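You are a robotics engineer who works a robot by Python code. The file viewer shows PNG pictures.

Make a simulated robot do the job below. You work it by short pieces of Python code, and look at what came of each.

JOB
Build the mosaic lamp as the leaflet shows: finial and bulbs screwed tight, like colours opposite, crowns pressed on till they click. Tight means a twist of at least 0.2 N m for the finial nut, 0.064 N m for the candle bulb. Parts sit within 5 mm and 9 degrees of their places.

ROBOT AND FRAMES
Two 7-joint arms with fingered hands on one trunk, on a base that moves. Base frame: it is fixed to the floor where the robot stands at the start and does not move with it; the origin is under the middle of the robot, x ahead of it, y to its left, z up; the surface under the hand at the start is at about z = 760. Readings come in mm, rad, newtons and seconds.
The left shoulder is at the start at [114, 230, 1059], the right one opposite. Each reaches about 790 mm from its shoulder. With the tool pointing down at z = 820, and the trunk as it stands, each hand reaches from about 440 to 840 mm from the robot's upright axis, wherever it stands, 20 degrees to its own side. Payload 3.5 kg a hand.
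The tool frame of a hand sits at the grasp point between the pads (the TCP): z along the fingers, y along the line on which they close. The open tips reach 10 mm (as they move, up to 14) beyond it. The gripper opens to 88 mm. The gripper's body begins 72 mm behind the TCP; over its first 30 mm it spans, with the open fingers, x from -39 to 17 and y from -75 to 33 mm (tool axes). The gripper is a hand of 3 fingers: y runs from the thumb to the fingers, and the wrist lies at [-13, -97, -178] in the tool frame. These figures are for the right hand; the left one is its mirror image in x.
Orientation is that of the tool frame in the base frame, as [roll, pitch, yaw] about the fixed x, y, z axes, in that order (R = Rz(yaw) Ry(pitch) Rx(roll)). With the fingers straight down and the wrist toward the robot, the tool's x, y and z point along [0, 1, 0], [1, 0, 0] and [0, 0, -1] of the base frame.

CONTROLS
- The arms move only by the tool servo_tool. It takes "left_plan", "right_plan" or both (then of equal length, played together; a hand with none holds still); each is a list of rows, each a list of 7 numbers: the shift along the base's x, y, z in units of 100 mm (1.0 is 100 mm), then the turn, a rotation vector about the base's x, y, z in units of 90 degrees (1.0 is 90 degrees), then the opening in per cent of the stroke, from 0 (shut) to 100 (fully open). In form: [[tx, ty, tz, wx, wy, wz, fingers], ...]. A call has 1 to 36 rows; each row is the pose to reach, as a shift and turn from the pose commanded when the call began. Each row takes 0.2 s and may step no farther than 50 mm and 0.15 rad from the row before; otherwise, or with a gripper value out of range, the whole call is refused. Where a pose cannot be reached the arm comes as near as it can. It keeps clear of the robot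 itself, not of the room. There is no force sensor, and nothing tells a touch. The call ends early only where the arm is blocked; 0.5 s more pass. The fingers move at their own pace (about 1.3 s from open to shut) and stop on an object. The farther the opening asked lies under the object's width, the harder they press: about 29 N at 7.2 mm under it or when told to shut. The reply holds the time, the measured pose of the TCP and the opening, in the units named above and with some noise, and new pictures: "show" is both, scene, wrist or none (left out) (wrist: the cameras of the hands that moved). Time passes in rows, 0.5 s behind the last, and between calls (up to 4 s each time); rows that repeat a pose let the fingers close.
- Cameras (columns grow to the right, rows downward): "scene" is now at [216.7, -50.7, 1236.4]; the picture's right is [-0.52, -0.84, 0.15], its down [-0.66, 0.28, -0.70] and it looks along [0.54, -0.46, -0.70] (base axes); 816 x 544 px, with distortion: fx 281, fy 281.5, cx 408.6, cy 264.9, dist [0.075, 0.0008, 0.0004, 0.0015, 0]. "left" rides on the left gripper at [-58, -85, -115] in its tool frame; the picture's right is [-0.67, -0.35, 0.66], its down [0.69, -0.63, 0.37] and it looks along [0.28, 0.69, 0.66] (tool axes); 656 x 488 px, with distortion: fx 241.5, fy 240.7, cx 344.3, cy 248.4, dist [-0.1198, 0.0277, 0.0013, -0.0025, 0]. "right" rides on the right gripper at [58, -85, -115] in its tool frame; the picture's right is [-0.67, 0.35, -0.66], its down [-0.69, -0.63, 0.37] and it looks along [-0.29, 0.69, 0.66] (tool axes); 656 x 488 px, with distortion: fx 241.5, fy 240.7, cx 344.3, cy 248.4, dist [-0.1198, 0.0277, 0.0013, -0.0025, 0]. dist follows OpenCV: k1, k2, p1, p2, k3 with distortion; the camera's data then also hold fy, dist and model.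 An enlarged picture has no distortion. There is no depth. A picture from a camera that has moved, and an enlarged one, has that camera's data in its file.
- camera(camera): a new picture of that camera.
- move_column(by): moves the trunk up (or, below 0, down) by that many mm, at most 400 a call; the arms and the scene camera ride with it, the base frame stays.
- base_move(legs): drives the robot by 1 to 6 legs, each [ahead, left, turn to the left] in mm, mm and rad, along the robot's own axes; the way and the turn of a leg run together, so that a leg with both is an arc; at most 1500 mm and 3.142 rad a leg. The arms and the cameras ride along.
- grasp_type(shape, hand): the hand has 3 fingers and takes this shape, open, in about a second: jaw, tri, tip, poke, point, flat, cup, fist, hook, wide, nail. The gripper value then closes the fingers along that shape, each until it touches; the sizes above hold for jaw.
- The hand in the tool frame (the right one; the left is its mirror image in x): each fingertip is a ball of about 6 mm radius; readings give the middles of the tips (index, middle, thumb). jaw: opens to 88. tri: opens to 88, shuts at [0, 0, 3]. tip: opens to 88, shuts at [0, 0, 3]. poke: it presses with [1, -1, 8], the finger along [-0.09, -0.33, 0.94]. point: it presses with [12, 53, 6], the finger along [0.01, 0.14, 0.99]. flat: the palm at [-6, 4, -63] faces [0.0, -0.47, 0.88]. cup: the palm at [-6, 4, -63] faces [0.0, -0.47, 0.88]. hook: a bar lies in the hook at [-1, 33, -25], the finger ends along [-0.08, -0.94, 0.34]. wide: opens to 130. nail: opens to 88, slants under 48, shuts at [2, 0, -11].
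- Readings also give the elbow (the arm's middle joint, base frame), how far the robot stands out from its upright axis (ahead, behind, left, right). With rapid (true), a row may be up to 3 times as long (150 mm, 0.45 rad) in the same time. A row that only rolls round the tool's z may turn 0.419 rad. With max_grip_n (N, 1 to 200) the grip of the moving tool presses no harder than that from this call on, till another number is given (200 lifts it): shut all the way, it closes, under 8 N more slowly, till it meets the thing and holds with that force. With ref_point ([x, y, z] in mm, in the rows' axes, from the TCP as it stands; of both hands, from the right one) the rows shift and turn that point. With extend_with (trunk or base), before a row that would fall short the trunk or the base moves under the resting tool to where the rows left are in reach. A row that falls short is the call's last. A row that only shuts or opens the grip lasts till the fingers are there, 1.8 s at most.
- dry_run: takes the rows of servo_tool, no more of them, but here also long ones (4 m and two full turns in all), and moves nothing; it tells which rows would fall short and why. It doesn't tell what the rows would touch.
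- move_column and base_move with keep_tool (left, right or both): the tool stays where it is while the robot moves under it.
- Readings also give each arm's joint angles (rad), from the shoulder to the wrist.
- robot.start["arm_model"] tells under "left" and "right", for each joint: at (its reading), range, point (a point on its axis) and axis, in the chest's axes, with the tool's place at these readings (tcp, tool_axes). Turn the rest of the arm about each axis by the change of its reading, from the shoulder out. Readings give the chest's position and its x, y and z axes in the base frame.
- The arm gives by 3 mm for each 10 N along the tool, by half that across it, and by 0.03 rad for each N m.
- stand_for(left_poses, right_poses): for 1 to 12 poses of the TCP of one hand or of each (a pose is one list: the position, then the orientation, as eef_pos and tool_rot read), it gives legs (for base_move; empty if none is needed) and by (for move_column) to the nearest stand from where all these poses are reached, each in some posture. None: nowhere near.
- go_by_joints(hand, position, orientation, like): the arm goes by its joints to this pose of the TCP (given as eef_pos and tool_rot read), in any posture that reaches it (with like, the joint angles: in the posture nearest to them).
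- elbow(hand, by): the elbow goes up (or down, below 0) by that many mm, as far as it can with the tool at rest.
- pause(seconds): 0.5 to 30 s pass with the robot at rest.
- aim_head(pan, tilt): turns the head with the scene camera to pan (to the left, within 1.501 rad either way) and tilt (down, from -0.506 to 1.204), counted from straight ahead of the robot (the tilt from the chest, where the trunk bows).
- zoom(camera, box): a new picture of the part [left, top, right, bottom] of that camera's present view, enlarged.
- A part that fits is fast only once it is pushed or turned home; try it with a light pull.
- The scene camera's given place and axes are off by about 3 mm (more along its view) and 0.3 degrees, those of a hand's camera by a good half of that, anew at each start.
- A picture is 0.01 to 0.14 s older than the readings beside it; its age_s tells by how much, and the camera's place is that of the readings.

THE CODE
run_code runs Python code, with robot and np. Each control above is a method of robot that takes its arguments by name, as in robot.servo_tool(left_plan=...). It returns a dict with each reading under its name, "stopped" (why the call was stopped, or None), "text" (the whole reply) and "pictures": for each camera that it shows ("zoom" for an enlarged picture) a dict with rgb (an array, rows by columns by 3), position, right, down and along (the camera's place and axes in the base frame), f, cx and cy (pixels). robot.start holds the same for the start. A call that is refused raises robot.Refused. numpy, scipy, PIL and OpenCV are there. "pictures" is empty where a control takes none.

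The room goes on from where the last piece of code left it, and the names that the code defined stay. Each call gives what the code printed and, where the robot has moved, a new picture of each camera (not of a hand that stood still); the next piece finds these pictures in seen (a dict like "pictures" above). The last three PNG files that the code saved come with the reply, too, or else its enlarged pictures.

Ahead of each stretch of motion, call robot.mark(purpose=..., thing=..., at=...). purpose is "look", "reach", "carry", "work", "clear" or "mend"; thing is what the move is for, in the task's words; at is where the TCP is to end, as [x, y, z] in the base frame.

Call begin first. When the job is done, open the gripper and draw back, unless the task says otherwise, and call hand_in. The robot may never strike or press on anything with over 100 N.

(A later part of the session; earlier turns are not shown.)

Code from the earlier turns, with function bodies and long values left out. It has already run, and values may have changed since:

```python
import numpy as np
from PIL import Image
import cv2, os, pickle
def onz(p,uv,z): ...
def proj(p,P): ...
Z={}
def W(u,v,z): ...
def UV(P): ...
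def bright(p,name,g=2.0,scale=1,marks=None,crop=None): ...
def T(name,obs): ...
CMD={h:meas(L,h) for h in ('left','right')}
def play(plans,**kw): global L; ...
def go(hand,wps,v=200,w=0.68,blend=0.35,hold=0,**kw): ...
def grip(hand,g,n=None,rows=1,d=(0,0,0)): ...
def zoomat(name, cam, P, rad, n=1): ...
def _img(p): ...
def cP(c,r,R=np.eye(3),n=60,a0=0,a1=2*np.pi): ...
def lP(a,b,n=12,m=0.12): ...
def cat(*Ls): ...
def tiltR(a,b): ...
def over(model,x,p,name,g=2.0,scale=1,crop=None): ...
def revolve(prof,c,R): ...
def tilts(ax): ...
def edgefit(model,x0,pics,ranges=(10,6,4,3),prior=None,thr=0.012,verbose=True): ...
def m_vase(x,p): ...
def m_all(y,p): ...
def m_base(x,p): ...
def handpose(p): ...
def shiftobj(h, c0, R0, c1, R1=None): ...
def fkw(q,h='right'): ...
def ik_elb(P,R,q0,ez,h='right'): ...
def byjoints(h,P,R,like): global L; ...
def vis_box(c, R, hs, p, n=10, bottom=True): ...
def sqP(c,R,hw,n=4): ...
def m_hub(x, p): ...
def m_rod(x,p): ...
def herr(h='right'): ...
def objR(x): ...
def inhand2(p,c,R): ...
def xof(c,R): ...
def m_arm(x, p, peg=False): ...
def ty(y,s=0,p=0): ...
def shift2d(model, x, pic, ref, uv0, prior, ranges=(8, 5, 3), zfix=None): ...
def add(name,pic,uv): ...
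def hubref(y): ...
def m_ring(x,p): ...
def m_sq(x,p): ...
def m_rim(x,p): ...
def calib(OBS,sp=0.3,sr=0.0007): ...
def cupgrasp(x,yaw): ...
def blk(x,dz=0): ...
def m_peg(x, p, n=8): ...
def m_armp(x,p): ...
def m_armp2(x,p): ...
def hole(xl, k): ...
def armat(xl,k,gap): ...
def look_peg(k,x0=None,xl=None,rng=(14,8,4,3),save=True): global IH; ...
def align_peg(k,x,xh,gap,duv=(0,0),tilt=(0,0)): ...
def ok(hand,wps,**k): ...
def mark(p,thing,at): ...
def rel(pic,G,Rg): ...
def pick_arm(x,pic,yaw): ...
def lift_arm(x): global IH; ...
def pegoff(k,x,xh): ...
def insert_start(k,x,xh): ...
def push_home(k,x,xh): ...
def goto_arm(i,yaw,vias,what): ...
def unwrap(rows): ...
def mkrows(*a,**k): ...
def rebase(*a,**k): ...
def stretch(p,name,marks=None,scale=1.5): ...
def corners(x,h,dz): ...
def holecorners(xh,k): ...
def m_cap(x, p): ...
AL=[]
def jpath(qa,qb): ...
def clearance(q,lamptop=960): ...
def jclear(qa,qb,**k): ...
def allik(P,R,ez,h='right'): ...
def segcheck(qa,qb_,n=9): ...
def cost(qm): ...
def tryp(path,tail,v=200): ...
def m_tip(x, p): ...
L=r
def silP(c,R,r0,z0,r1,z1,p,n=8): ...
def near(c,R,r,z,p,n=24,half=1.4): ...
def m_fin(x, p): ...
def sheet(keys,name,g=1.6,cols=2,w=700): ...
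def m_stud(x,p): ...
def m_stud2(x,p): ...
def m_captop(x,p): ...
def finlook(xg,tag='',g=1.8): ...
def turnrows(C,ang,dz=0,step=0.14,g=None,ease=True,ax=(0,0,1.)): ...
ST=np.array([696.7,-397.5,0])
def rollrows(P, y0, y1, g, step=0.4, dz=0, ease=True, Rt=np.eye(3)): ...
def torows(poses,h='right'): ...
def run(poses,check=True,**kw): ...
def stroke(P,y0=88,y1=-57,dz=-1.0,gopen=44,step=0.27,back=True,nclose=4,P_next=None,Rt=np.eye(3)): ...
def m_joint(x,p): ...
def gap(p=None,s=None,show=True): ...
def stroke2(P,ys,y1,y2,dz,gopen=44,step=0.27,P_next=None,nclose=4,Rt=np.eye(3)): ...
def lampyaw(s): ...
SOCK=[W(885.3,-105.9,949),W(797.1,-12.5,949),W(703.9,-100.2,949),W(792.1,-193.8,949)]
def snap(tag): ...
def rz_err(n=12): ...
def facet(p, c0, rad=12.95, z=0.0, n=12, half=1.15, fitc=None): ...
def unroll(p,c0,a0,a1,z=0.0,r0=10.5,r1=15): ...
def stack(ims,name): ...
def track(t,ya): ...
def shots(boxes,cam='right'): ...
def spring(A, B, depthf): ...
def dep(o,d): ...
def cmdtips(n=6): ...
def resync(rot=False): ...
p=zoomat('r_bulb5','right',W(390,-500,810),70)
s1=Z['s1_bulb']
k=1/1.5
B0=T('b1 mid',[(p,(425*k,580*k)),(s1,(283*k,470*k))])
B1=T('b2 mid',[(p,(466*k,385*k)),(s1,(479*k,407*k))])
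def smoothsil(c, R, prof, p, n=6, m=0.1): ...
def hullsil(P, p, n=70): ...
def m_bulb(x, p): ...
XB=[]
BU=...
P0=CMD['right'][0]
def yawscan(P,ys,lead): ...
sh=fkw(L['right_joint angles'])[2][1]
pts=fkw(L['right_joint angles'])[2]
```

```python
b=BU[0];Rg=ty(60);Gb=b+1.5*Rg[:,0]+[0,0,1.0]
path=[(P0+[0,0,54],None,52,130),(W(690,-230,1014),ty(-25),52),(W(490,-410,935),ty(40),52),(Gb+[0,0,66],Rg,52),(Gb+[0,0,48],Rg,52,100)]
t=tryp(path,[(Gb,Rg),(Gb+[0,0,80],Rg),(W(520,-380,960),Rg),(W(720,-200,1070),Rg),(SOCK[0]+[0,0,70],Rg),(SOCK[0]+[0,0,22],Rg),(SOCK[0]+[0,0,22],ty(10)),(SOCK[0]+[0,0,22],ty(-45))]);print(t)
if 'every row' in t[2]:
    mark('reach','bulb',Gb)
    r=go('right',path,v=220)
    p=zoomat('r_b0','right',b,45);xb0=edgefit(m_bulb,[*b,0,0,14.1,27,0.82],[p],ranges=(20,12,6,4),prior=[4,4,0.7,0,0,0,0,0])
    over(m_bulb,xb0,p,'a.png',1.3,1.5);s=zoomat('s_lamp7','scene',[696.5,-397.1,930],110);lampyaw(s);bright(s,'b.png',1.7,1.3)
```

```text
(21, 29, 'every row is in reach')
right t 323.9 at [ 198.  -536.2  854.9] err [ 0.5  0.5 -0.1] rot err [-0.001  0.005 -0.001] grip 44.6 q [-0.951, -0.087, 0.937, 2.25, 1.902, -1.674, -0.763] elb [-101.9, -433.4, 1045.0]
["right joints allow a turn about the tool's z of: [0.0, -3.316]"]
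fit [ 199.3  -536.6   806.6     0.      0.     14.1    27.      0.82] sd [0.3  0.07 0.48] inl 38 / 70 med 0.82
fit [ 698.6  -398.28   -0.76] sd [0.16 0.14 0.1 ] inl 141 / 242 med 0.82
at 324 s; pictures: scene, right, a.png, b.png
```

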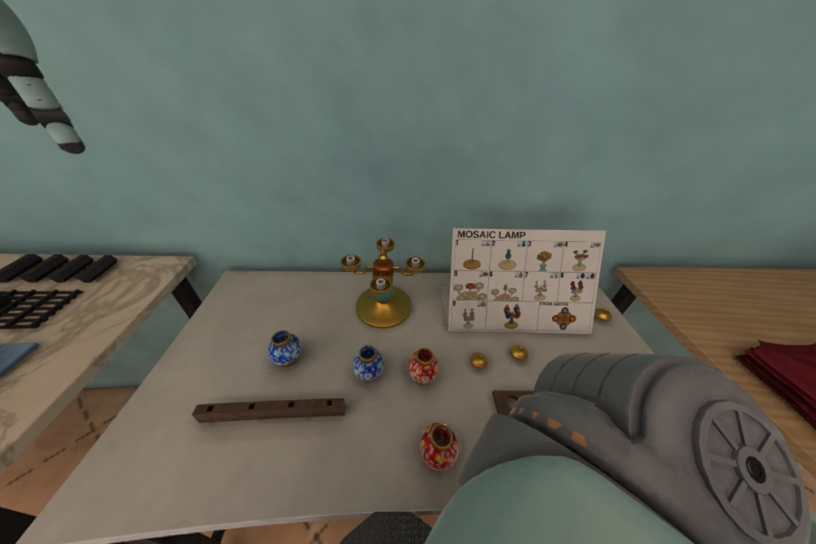

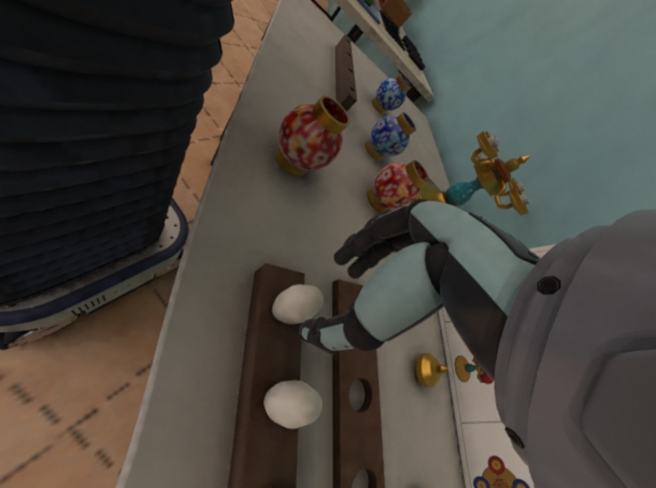

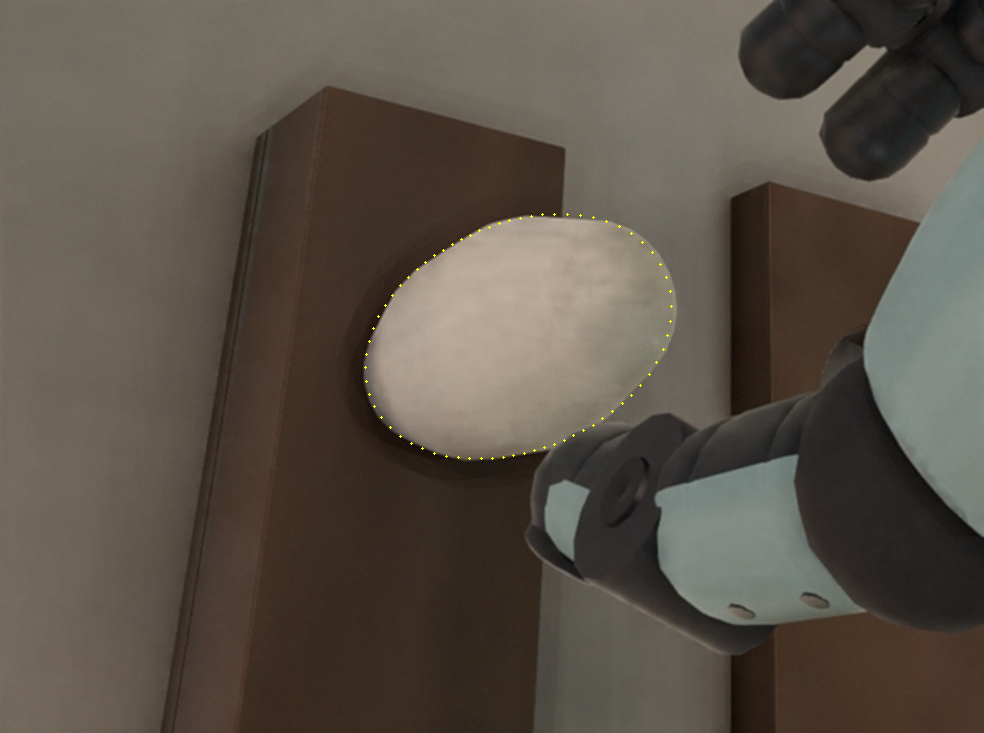

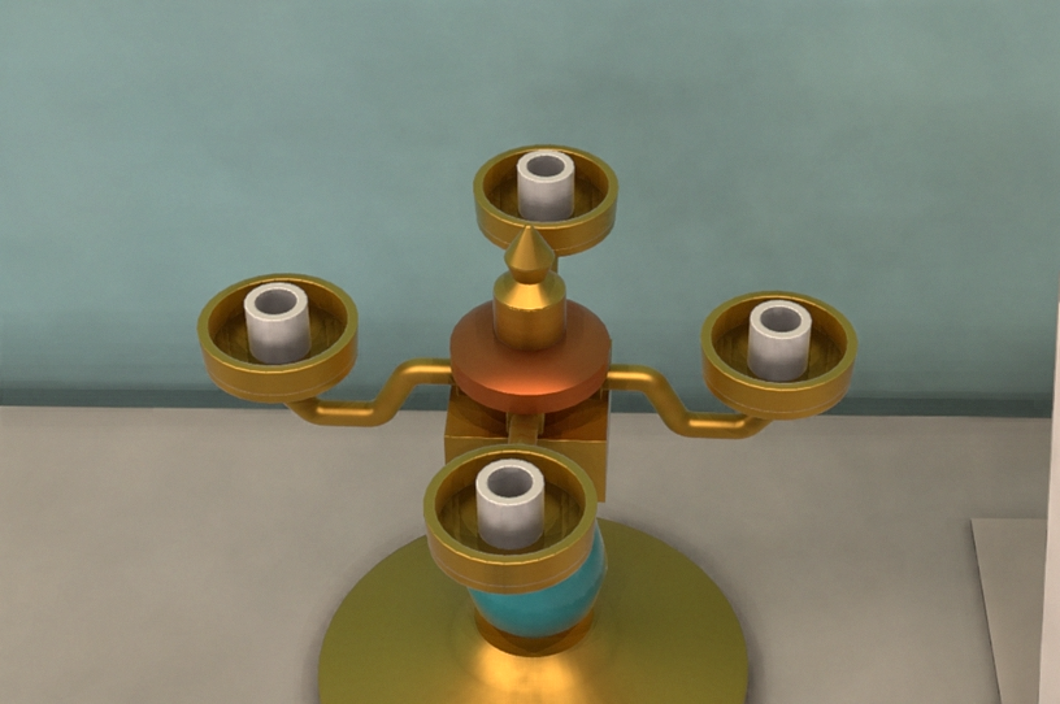

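```python
ZK=np.array([-21,-17,-12,-6,0,6,12,18,22,25.])
def m_bp(x,p):
    prof=np.r_[np.c_[ZK,x[6:16]],[[x[16],0.5]]];c=np.array(x[:3])
    if p is Z['r_b0']: c=c+x[3:6]
    return hullsil(revolve(prof,c,np.eye(3)),p,120)
r0_=14.1*np.cos(np.arcsin(ZK/27.3))**0.82
xp=edgefit(m_bp,[198.4,-537.9,806,0.8,1.3,0.6,*r0_,27.3],[Z['r_bulb5'],s1,Z['r_b0']],ranges=(10,6,4,3),prior=[2,2,0,2,2,1]+[1.0]*10+[2])
print(np.c_[ZK,xp[6:16]].round(2).tolist(),xp[16])
ims=[]
for q in (Z['r_bulb5'],Z['r_b0']):
    c=proj(q,xp[:3])[0];bright(q,'t.png',1.4,3,marks=[(m_bp(xp,q)[0],'red')],crop=(c[0]-120,c[1]-100,c[0]+120,c[1]+100));ims.append(Image.open('t.png').copy())
stack(ims,'a.png');import os;os.remove('t.png')
```

```text
fit [ 198.48 -538.01  806.      0.86    1.36    0.77   10.08   11.53   13.02   13.86   14.19   14.22   12.61   10.77    9.47    6.07   27.85] sd [0.09 0.09 0.4  0.11 0.57 0.15 1.   0.12 0.13 0.12 0.11 0.14 0.14 0.14 0.43 0.48] inl 319 / 359 med 0.43
[[-21.0, 10.08], [-17.0, 11.53], [-12.0, 13.02], [-6.0, 13.86], [0.0, 14.19], [6.0, 14.22], [12.0, 12.61], [18.0, 10.77], [22.0, 9.47], [25.0, 6.07]] 27.852578940079873
at 324 s; pictures: a.png
```

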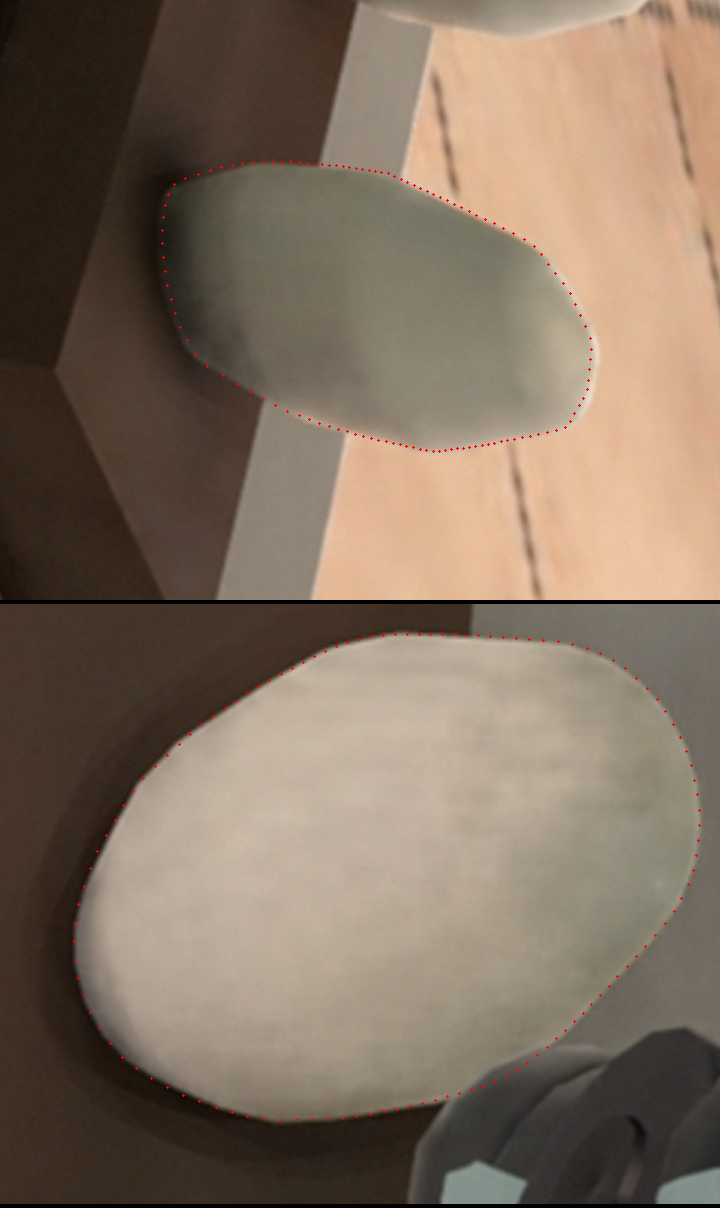

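```python
PROF=np.r_[np.c_[ZK,xp[6:16]],[[xp[16],0.5]]]
def m_b(x,p): return hullsil(revolve(PROF,x[:3],tiltR(x[3],x[4])),p,100)
p=Z['r_b0'];Gc,Rc=rel(p,np.array([199.3,-536.7,808.3])+1.5*Rg[:,0],Rg);print(Gc)
if ok('right',[(Gc,Rc,45)]):
    r=go('right',[(Gc+[0,0,15],Rc,48),(Gc,Rc,45,70)],v=120)
    r=grip('right',0,n=8,rows=3);print(r['right_fingertips'])
    p=zoomat('t','right',b,40);x1=edgefit(m_b,[199.3,-536.7,806.7,0,0],[p],ranges=(14,8,5,4),prior=[3,3,0.7,3,3]);print(inhand2(p,x1[:3],tiltR(*x1[3:5]))[0])
    over(m_b,x1,p,'a.png',1.4,1.3)
```

```text
[ 197.81575876 -535.82250313  808.41665309]
right t 325.4 at [ 198.9 -534.5  809.1] err [1.1 1.3 0.7] rot err [0.006 0.002 0.001] grip 39.9 q [-0.983, -0.03, 0.771, 2.119, 1.805, -1.449, -0.93] elb [-104.3, -446.1, 1049.2]
["right joints allow a turn about the tool's z of: [0.175, -5.76]"]
right t 327.1 at [ 199.  -534.6  809.2] err [1.2 1.2 0.8] rot err [0.006 0.002 0.001] grip 21.6 q [-0.983, -0.03, 0.773, 2.119, 1.803, -1.449, -0.93] elb [-104.3, -446.1, 1049.2]
["right joints allow a turn about the tool's z of: [0.175, -5.76]"]
[[5.5, 15.0, 2.4], [-9.9, 14.8, 2.4], [0.3, -20.3, 2.1]]
fit [ 199.31 -536.91  806.56    0.65    1.26] sd [0.39 0.07 0.43 0.41 0.79] inl 52 / 79 med 0.73
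[-2.95686697 -0.09589148  2.60520173]
at 327 s; pictures: scene, right, a.png
```

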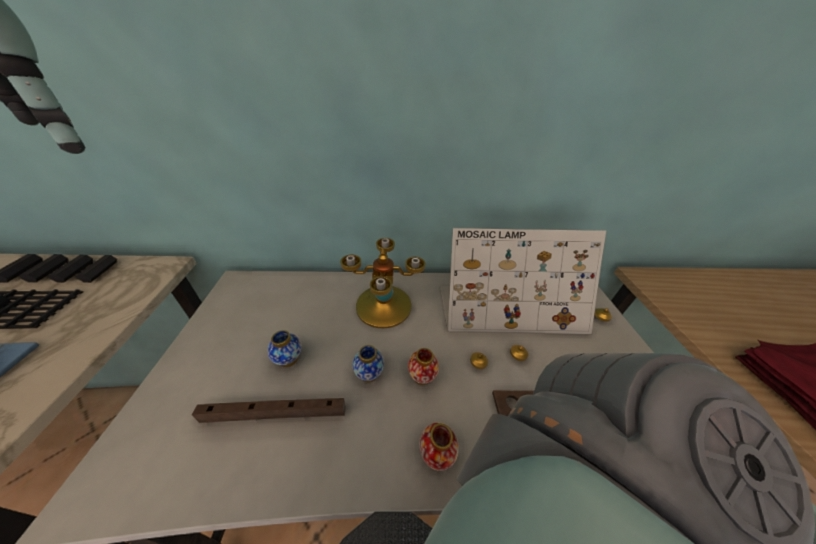

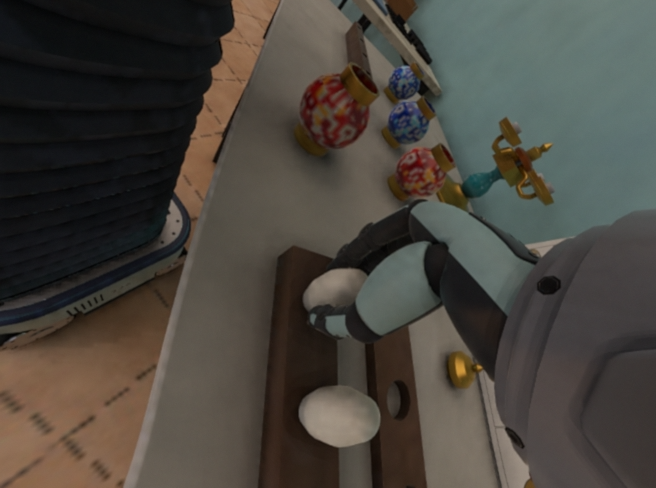

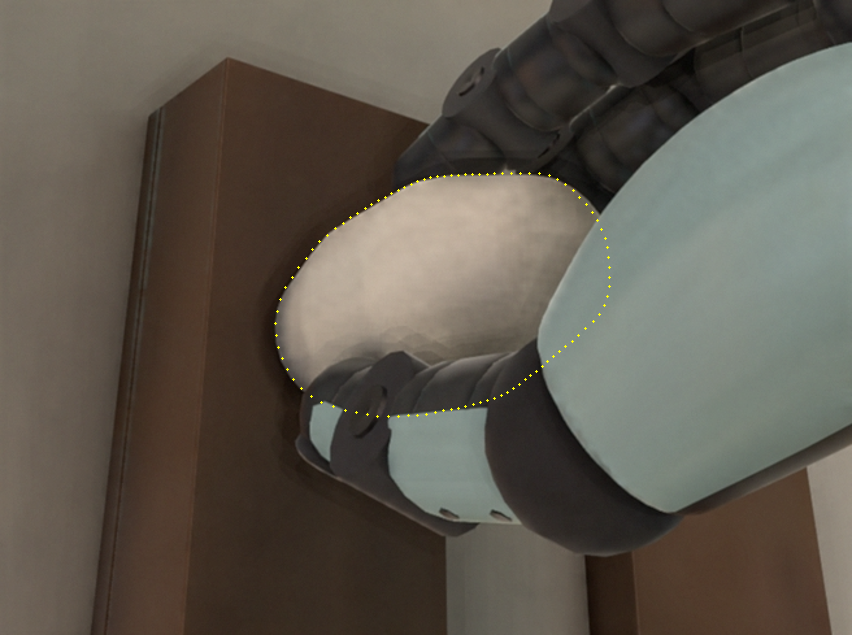

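```python
IHb=inhand2(p,x1[:3],tiltR(*x1[3:5]));Pc,Rc=CMD['right'];Rp=ty(60)
H=SOCK[0]+[0,0,61]-Rp@np.array([-2.5,0,0])
path=[(Pc+[0,0,35],None,None,70),(Pc+[0,0,85],Rp,None),(W(520,-380,970),None,None),(W(720,-205,1050),None,None),(H+[0,0,22],None,None),(H,Rp,None,80)]
t=tryp(path,[(H-[0,0,40],Rp),(H-[0,0,40],ty(10)),(H-[0,0,40],ty(-45))]);print(t)
if 'every row' in t[2]:
    mark('carry','bulb',H-[0,0,30])
    r=go('right',path,v=220);print(r['right_fingertips'])
    p=zoomat('rb','right',SOCK[0]+[0,0,28],50);s=zoomat('sb','scene',SOCK[0]+[0,0,30],45)
    P_,R_=handpose(p);c0=P_+R_@IHb[0]
    x2=edgefit(m_b,[*c0,0,0],[p,s],ranges=(12,8,5,4),prior=[3,3,2,4,4]);print(inhand2(p,x2[:3],tiltR(*x2[3:5]))[0])
    over(m_b,x2,p,'a.png',1.5,1.5);bright(s,'b.png',1.6,2.2,marks=[(m_b(x2,s)[0],'red')],crop=(230,100,590,440))
```

```text
(23, 26, 'every row is in reach')
right t 332.6 at [ 776.4 -431.2 1010.2] err [-1.   0.7  0.2] rot err [0.001 0.002 0.   ] grip 19.9 q [0.864, 1.068, -0.202, 0.777, 1.726, -1.431, -0.218] elb [418.2, -496.1, 1155.9]
["right joints allow a turn about the tool's z of: [2.094, -0.175]"]
[[4.5, 15.7, 3.7], [-9.9, 14.8, 2.4], [0.3, -18.9, 2.9]]
fit [ 777.1  -434.35 1007.09   -1.02    2.08] sd [0.27 0.07 0.27 0.44 0.68] inl 109 / 160 med 0.53
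[-3.5848426  -0.17202518  2.69149212]
at 333 s; pictures: scene, right, a.png, b.png
```

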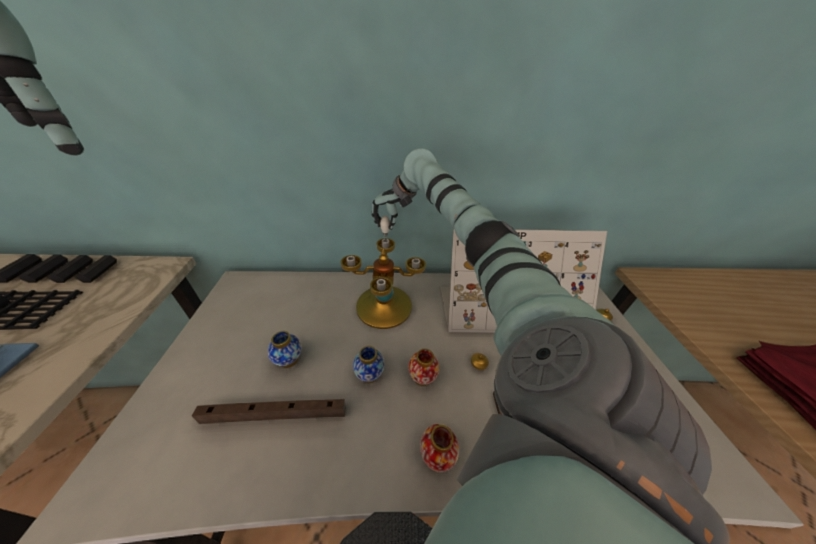

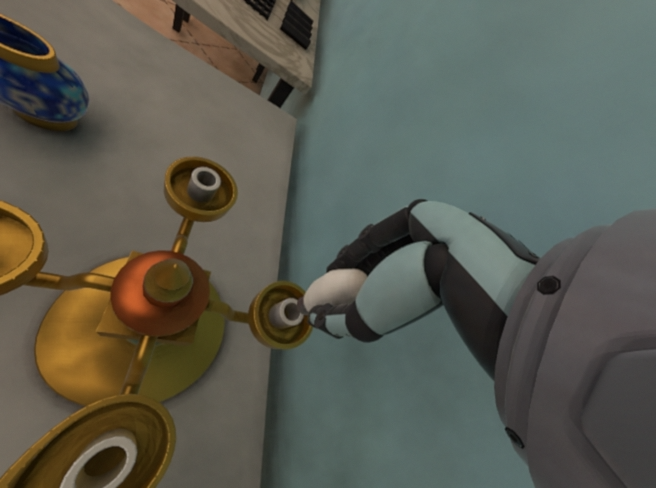

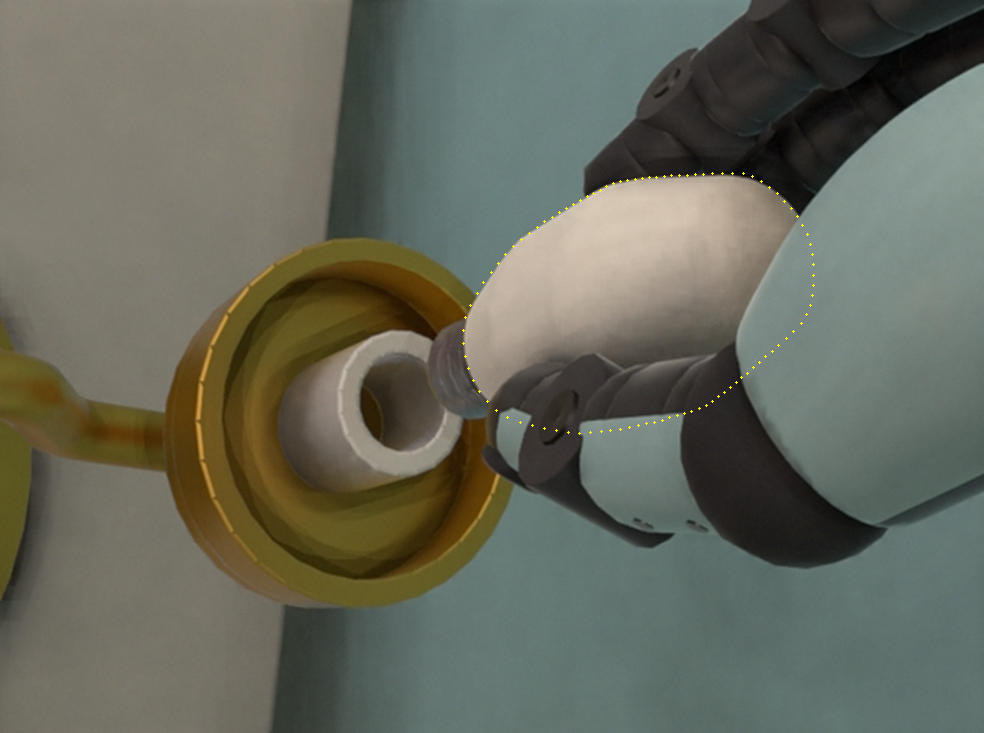

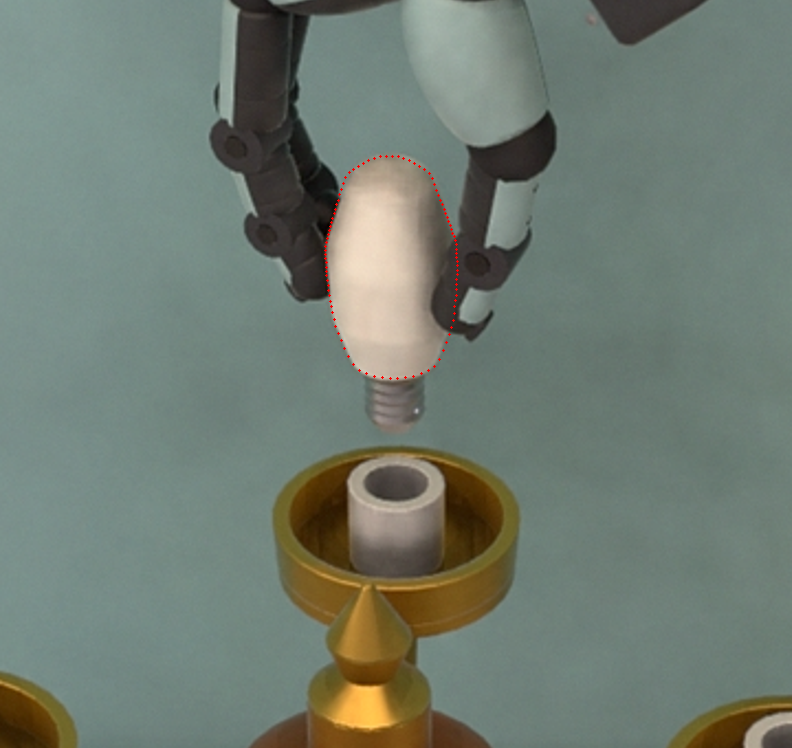

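```python
def m_b2(x,p):
    c=np.array(x[:3]);R=tiltR(x[3],x[4]);g=hullsil(revolve(PROF,c,R),p,100)
    z0=-27 if p['cam']=='scene' else -33
    return cat(g,near(c,R,x[5]-x[7],x[6],p,16,1.3),silP(c,R,x[5],x[6]+1.5,x[5],z0,p,10))
def m_sock(x,p):
    c=np.array(x[:3]);R=tiltR(x[3],x[4])
    return cat(cP(c,11.0,R,36),cP(c,7.32,R,30),cP(c+R@[0,0,-9.28],27.8,R,60),cP(c+R@[0,0,-9.28],24.85,R,50),near(c,R,27.8,-22.5,p,30,1.3),silP(c,R,11,-14,11,-1,p,6))
x3=edgefit(m_b2,[*x2,6.6,-38.5,0.5],[p,s],ranges=(10,6,4,3),prior=[2,2,2,3,3,1,4,1])
xs=edgefit(m_sock,[*AL[0][:5]],[p,s],ranges=(12,8,5,3),prior=[3,3,2,2,2])
for q in (p,s): edgefit(m_sock,xs,[q],ranges=(5,3),prior=[3,3,0.3,2,2])
bright(p,'a.png',1.6,3,marks=[(m_b2(x3,p)[0],'red'),(m_sock(xs,p)[0],'cyan')],crop=(100,140,400,420));bright(s,'b.png',1.6,4,marks=[(m_b2(x3,s)[0],'red'),(m_sock(xs,s)[0],'cyan')],crop=(330,160,490,400))
```

```text
fit [ 777.25 -434.31 1007.01   -0.57    2.19    6.8   -35.15    0.14] sd [0.27 0.06 0.27 0.16 0.65 0.09 0.54 0.32] inl 178 / 229 med 0.45
fit [ 778.35 -435.55  949.68    0.04   -0.26] sd [0.13 0.07 0.19 0.36 0.32] inl 280 / 406 med 0.6
fit [ 778.32 -435.58  949.7    -0.1    -0.12] sd [0.14 0.08 0.25 0.43 0.41] inl 126 / 203 med 0.64
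fit [ 778.38 -435.37  949.7     0.06   -0.54] sd [0.43 0.22 0.3  0.61 0.47] inl 161 / 206 med 0.49
at 333 s; pictures: a.png, b.png
```

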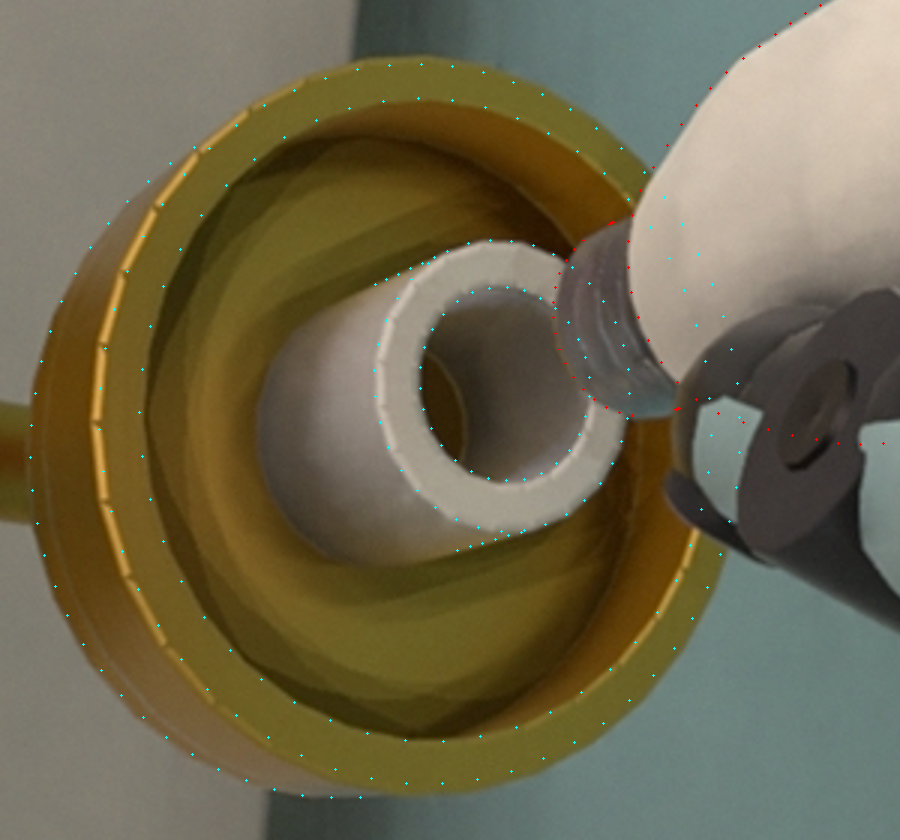

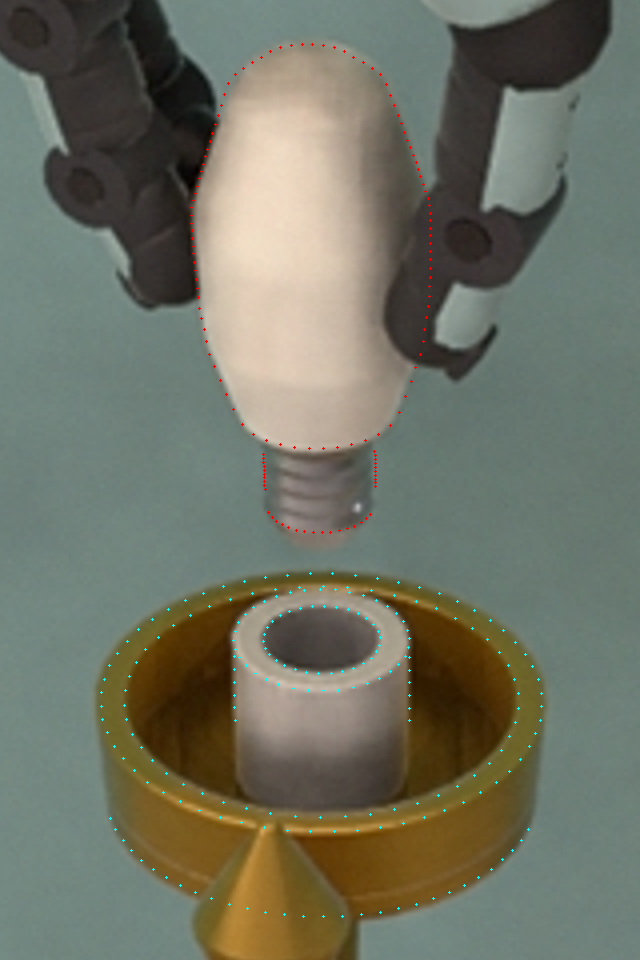

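```python
BX3=x3.copy();SK={0:xs.copy()}
R3=tiltR(*x3[3:5]);foot=x3[:3]+R3@[0,0,-35.15];Sx=xs[:3]
P1,R1=shiftobj('right',foot,R3,Sx+[0,0,7]);P2=P1-[0,0,12]
if ok('right',[(P1,R1,None),(P2,R1,None)]):
    r=go('right',[(P1,R1,None,50),(P2,R1,None,18)],blend=0.2)
def bulblook(k,zg,show=True,tilt=3):
    S_=SK[k][:3];p=zoomat('rb','right',S_+[0,0,15],45);s=zoomat('sb','scene',S_+[0,0,18],45)
    def m(x,q):
        c=np.array(x[:3]);R=tiltR(x[3],x[4]);return cat(cP(c+R@[0,0,-9.28],27.8,R,60),near(c,R,24.85,-9.28,q,30,1.5),near(c,R,27.8,-22.5,q,30,1.3),silP(c,R,11,-14,11,-1,q,6),near(c,R,11,0,q,16,1.3))
    out=[]
    for q in (p,s):
        xs=edgefit(m,SK[k],[q],ranges=(14,8,5,3),prior=[3,3,0.2,1,1],verbose=False)
        xb=edgefit(m_b,[*(xs[:3]+[0,0,zg]),0,0],[q],ranges=(14,8,5,3),prior=[0.4,0.4,4,tilt,tilt],verbose=False)
        print(q['cam'],'socket',xs.round(2),'bulb rel',(xb[:3]-xs[:3]).round(2),'tilt',xb[3:].round(1));out.append((xs,xb))
    if show:
        bright(p,'a.png',1.5,1.3,marks=[(m(out[0][0],p)[0],'cyan'),(m_b(out[0][1],p)[0],'red')]);bright(s,'b.png',1.6,2.4,marks=[(m(out[1][0],s)[0],'cyan'),(m_b(out[1][1],s)[0],'red')],crop=(260,140,560,400))
    return out
o=bulblook(0,30.5)
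```

```text
right t 334.3 at [ 778.1 -432.8  982.7] err [-0.3  0.4 -0.1] rot err [-0.003  0.003  0.003] grip 19.2 q [0.806, 1.04, -0.18, 0.777, 1.7, -1.332, -0.298] elb [414.6, -496.9, 1141.6]
["right joints allow a turn about the tool's z of: [2.094, -0.175]"]
right socket [ 779.11 -435.86  949.69    0.27    0.78] bulb rel [ 0.   -0.02 31.37] tilt [-0.8  1.6]
scene socket [ 779.11 -435.51  949.69    0.27   -0.02] bulb rel [ 0.01  0.04 29.99] tilt [-0.9 -0.4]
at 334 s; pictures: scene, right, a.png, b.png
```

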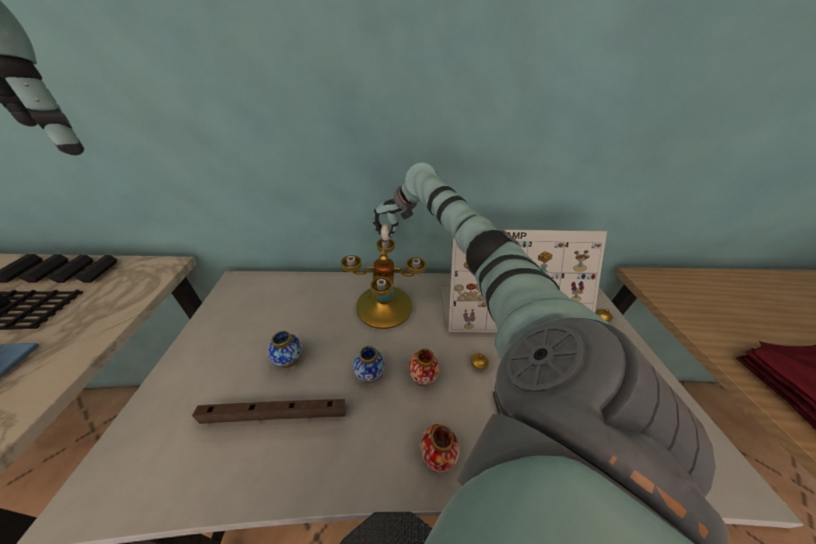

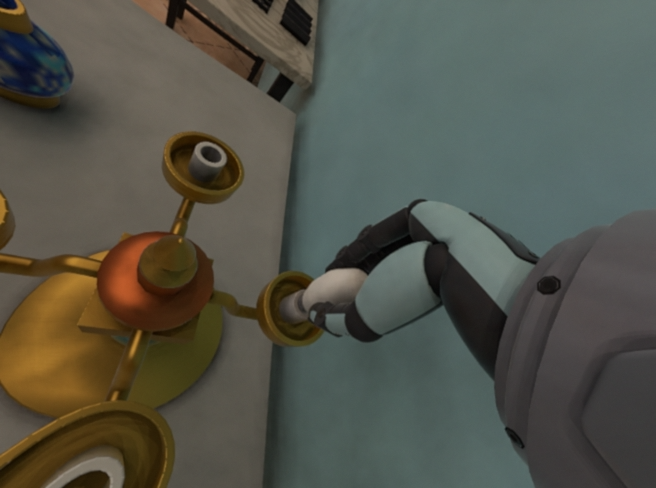

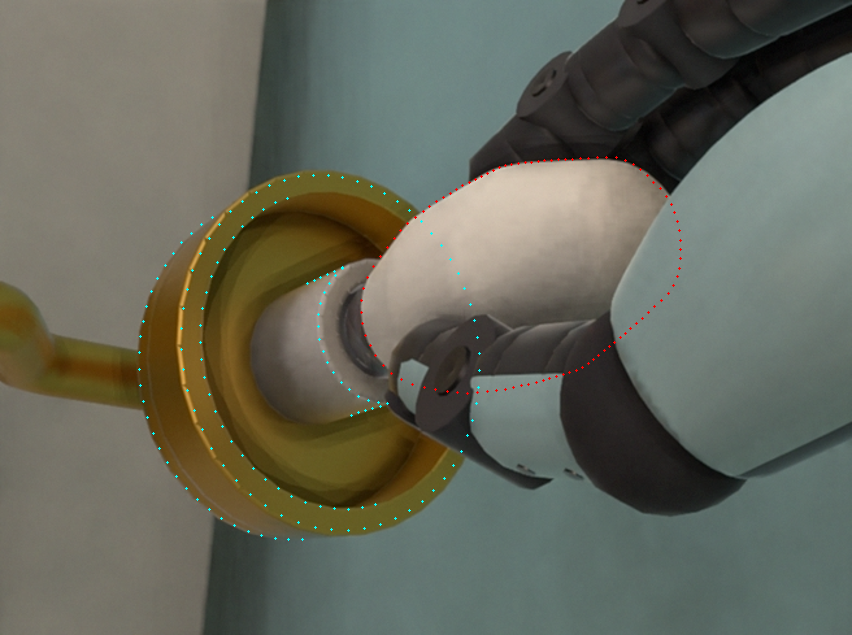

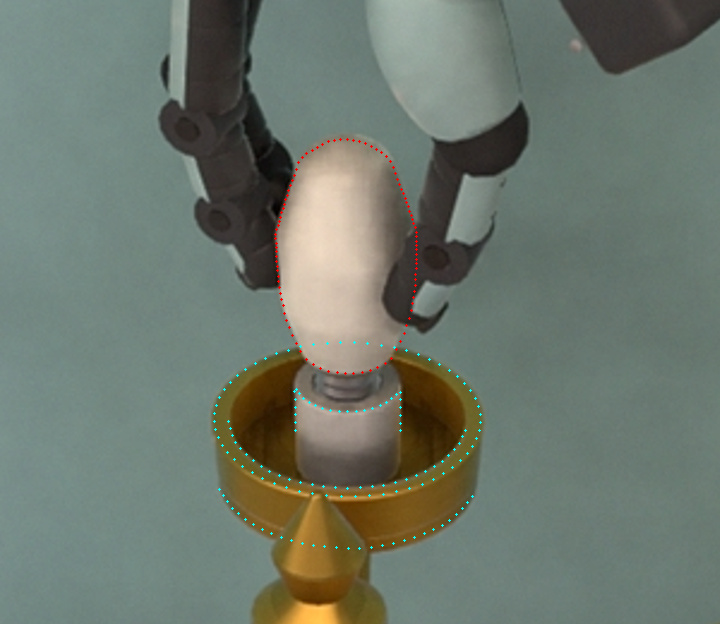

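```python
AX0=np.array([778.7,-435.6,975.])
mark('work','bulb',CMD['right'][0]-[0,0,4])
r=go('right',[(CMD['right'][0]-[0,0,3.0],None,None,12)],blend=0.1)
o=bulblook(0,28,False)
rows=turnrows(AX0,-103,-0.9)
t=robot.dry_run(right_plan=rows)['text'];print(t)
if 'every row is in reach' in t:
    r=play({'right':rows});print(r['right_fingertips']);o=bulblook(0,27)
```

```text
right t 335.2 at [ 777.5 -432.   982.2] err [-0.9  1.2  2.4] rot err [-0.003  0.003  0.001] grip 17.7 q [0.808, 1.037, -0.18, 0.766, 1.698, -1.328, -0.305] elb [413.1, -497.8, 1145.8]
["right joints allow a turn about the tool's z of: [2.094, -0.175]"]
right socket [ 779.02 -435.    949.69    0.08    0.75] bulb rel [ 0.07 -0.03 30.7 ] tilt [-1.4 -0.4]
scene socket [ 778.63 -435.63  949.69    0.51   -0.24] bulb rel [ 0.04  0.09 30.18] tilt [-0.9 -0.1]
every row is in reach
right fingertips at the last pose, as now bent (base frame): [[791.0, -447.0, 975.0], [778.0, -453.0, 977.0], [774.0, -419.0, 976.0]]
right t 338.4 at [ 780.9 -435.9  979. ] err [-0.2 -0.1  0.1] rot err [-0.001  0.007 -0.003] grip 18.4 q [1.051, 0.81, -0.386, 0.693, 0.841, -1.922, 2.016] elb [446.8, -406.3, 1146.3]
["right joints allow a turn about the tool's z of: [0.175, -1.92]"]
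[[6.0, 13.0, 3.5], [-10.7, 13.6, 2.3], [0.8, -17.6, 1.8]]
right socket [ 777.39 -437.85  949.74    0.27   -0.11] bulb rel [ 0.09  0.02 29.75] tilt [0.7 0.8]
scene socket [ 778.65 -435.97  949.69    0.25   -0.06] bulb rel [ 0.17  0.4  29.3 ] tilt [-1.1  0.3]
at 338 s; pictures: scene, right, a.png, b.png
```

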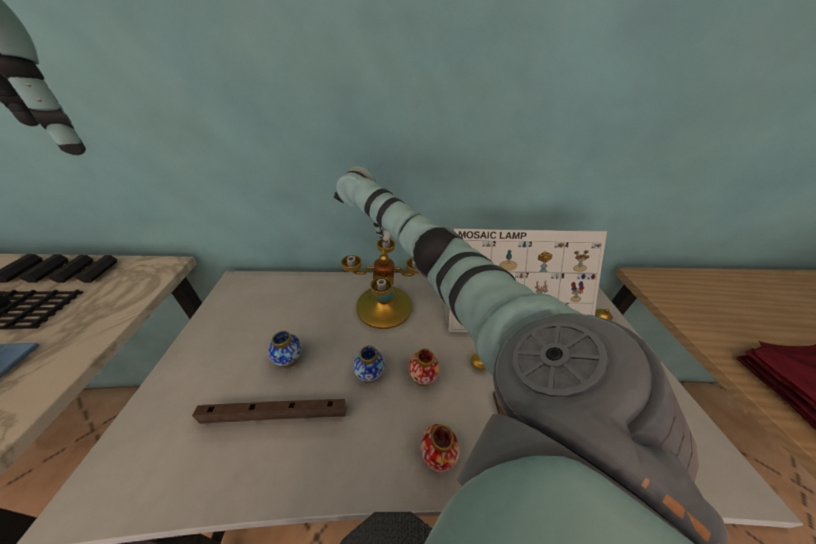

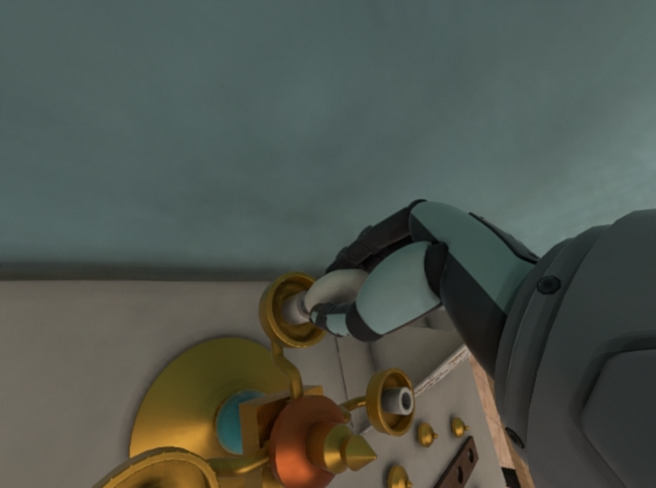

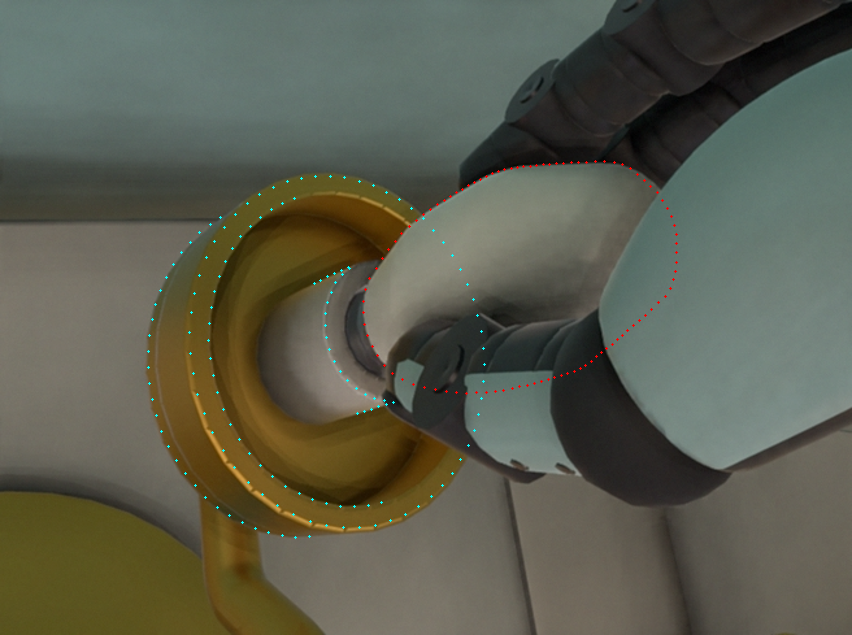

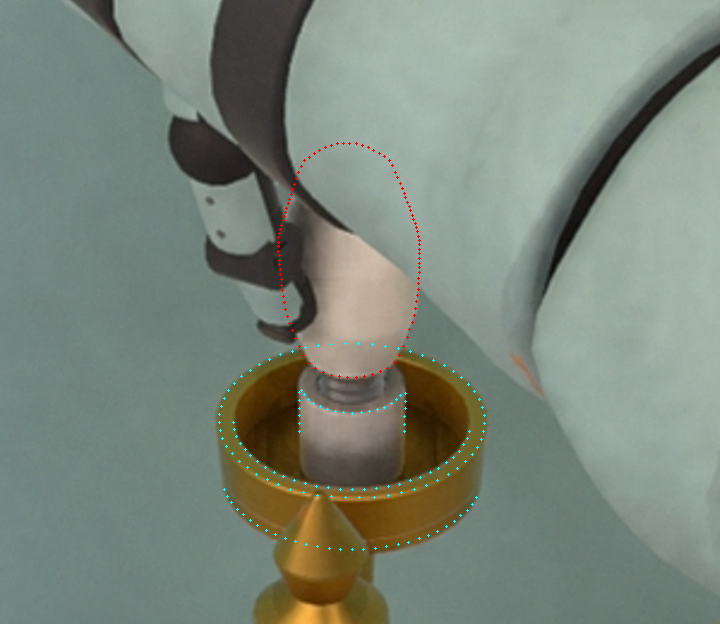

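```python
AXS={0:np.array([778.6,-435.6,949.7])}
def tcpz(k,relz): return AXS[k]+[0,0,relz+3.0]
def bstroke(P,ys,y1,y2,gopen=46,step=0.30,pitch=2.82,nclose=4,back=True,press=0.5):
    P=np.array(P,float);dz=-pitch*(ys-y1)/360;D=np.array([0,0,-press]);Pe=P+D+[0,0,dz];Pn=P+[0,0,dz]
    poses=[(P,ty(ys),0)]*(nclose-1)+[(P+D,ty(ys),0)]+rollrows(P+D,ys,y1,0,step,dz=dz)
    if back: poses+=[(Pe,ty(y1),0),(Pe,ty(y1),gopen),(Pn,ty(y1),gopen)]+rollrows(Pn,y1,y2,gopen)
    return poses
Pc,Rc=CMD['right'];PB=tcpz(0,29.4)
r=run([(Pc,Rc,46),(Pc,Rc,46),(PB,ty(-41),46)]+rollrows(PB,-41,61,46))
o=bulblook(0,29.4,False,1);HB=[o[1][1][2]-o[1][0][2]]
poses=bstroke(tcpz(0,HB[-1]),61,-45,61)
try:
    r=run(poses,max_grip_n=8);o=bulblook(0,HB[-1]-0.8,True,1);HB.append(o[1][1][2]-o[1][0][2])
except robot.Refused as e: print('refused',e)
print(np.round(HB,2))
```

```text
right t 341.8 at [ 778.2 -436.1  982.3] err [-0.4 -0.5  0.2] rot err [ 0.    -0.003  0.002] grip 39.1 q [0.867, 1.009, -0.138, 0.675, 1.674, -1.408, -0.34] elb [424.6, -483.6, 1146.1]
["right joints allow a turn about the tool's z of: [1.92, -0.175]"]
right socket [ 777.51 -436.62  949.73    0.23    0.42] bulb rel [ 0.08  0.05 29.65] tilt [-0.1  0.5]
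scene socket [ 778.81 -436.22  949.7     0.3    -0.13] bulb rel [ 0.03  0.12 30.23] tilt [0.2 0.3]
right t 348.1 at [ 778.6 -435.3  981. ] err [ 0.   0.3 -1.1] rot err [ 0.005  0.002 -0.   ] grip 39.8 q [0.866, 1.026, -0.178, 0.682, 1.714, -1.395, -0.333] elb [420.3, -486.6, 1147.9]
["right joints allow a turn about the tool's z of: [1.92, -0.175]"]
right socket [ 777.7  -435.8   949.75    0.24    0.21] bulb rel [ 0.08  0.05 28.72] tilt [-0.   0.4]
scene socket [ 779.   -436.01  949.7     0.26   -0.05] bulb rel [ 0.05  0.17 29.53] tilt [0.2 0.2]
[30.23 29.53]
at 348 s; pictures: scene, right, a.png, b.png
```

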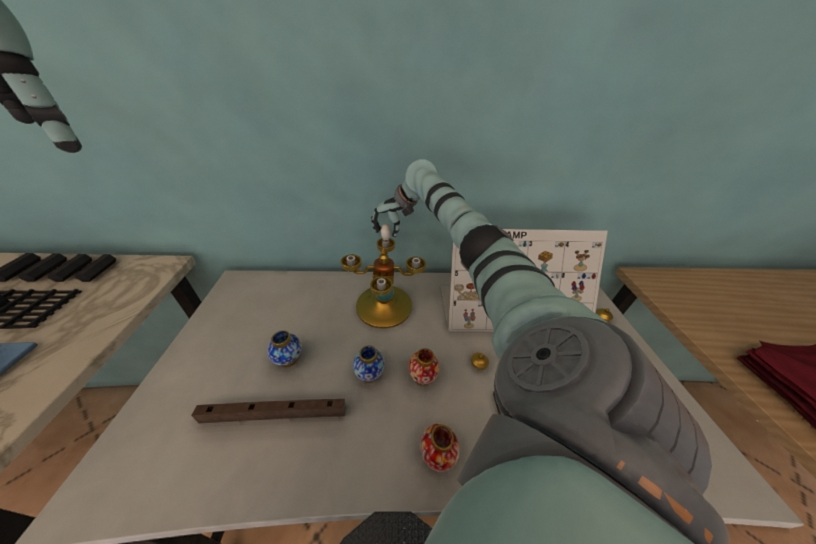

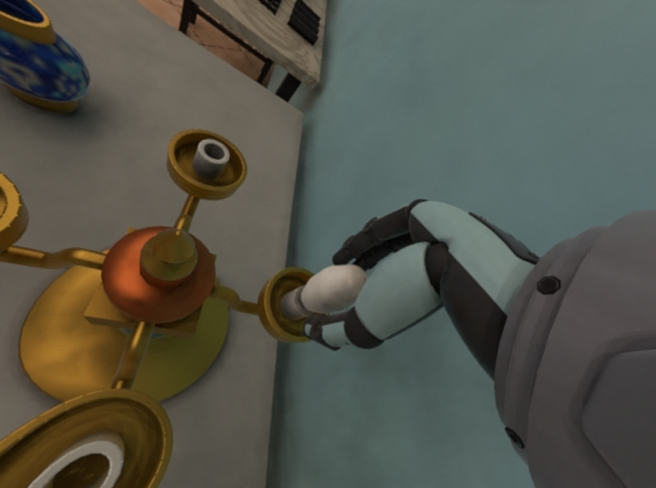

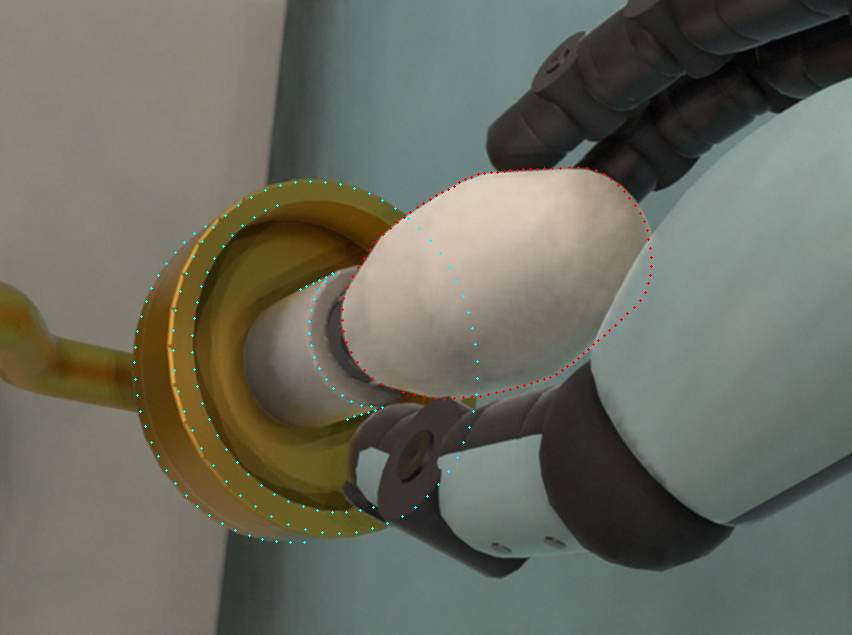

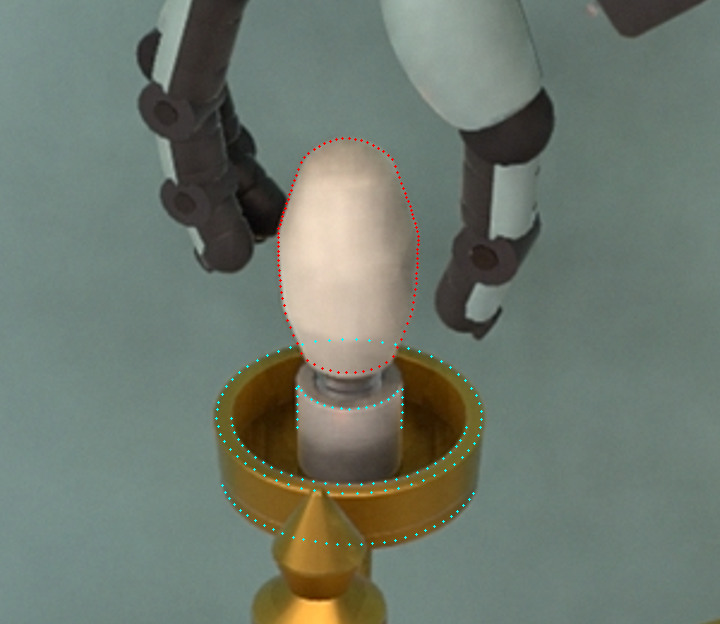

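```python
def relz(o): return [float(a[1][2]-a[0][2]) for a in o]
HB=[[29.65,30.23],[28.72,29.53]]
for it in range(6):
    h=np.mean(HB[-1]);r=run(bstroke(tcpz(0,h),61,-45,61),max_grip_n=8)
    if r is None or r['stopped']: break
    o=bulblook(0,h-0.8,True,0.5);HB.append(relz(o))
    if np.mean(HB[-2])-np.mean(HB[-1])<0.55: break
print(np.round(HB,2).tolist())
```

```text
right t 354.5 at [ 778.9 -435.1  980.9] err [ 0.3  0.5 -0.1] rot err [0.001 0.    0.001] grip 39.8 q [0.871, 1.035, -0.211, 0.682, 1.73, -1.381, -0.332] elb [421.7, -486.1, 1151.3]
["right joints allow a turn about the tool's z of: [1.92, -0.175]"]
right socket [ 778.1  -435.9   949.74    0.09    0.43] bulb rel [-0.3  -0.07 28.99] tilt [0.1 0.2]
scene socket [ 778.83 -436.18  949.7     0.38   -0.04] bulb rel [ 0.05  0.18 28.81] tilt [0.1 0.1]
[[29.65, 30.23], [28.72, 29.53], [28.99, 28.81]]
at 355 s; pictures: scene, a.png, b.png
```

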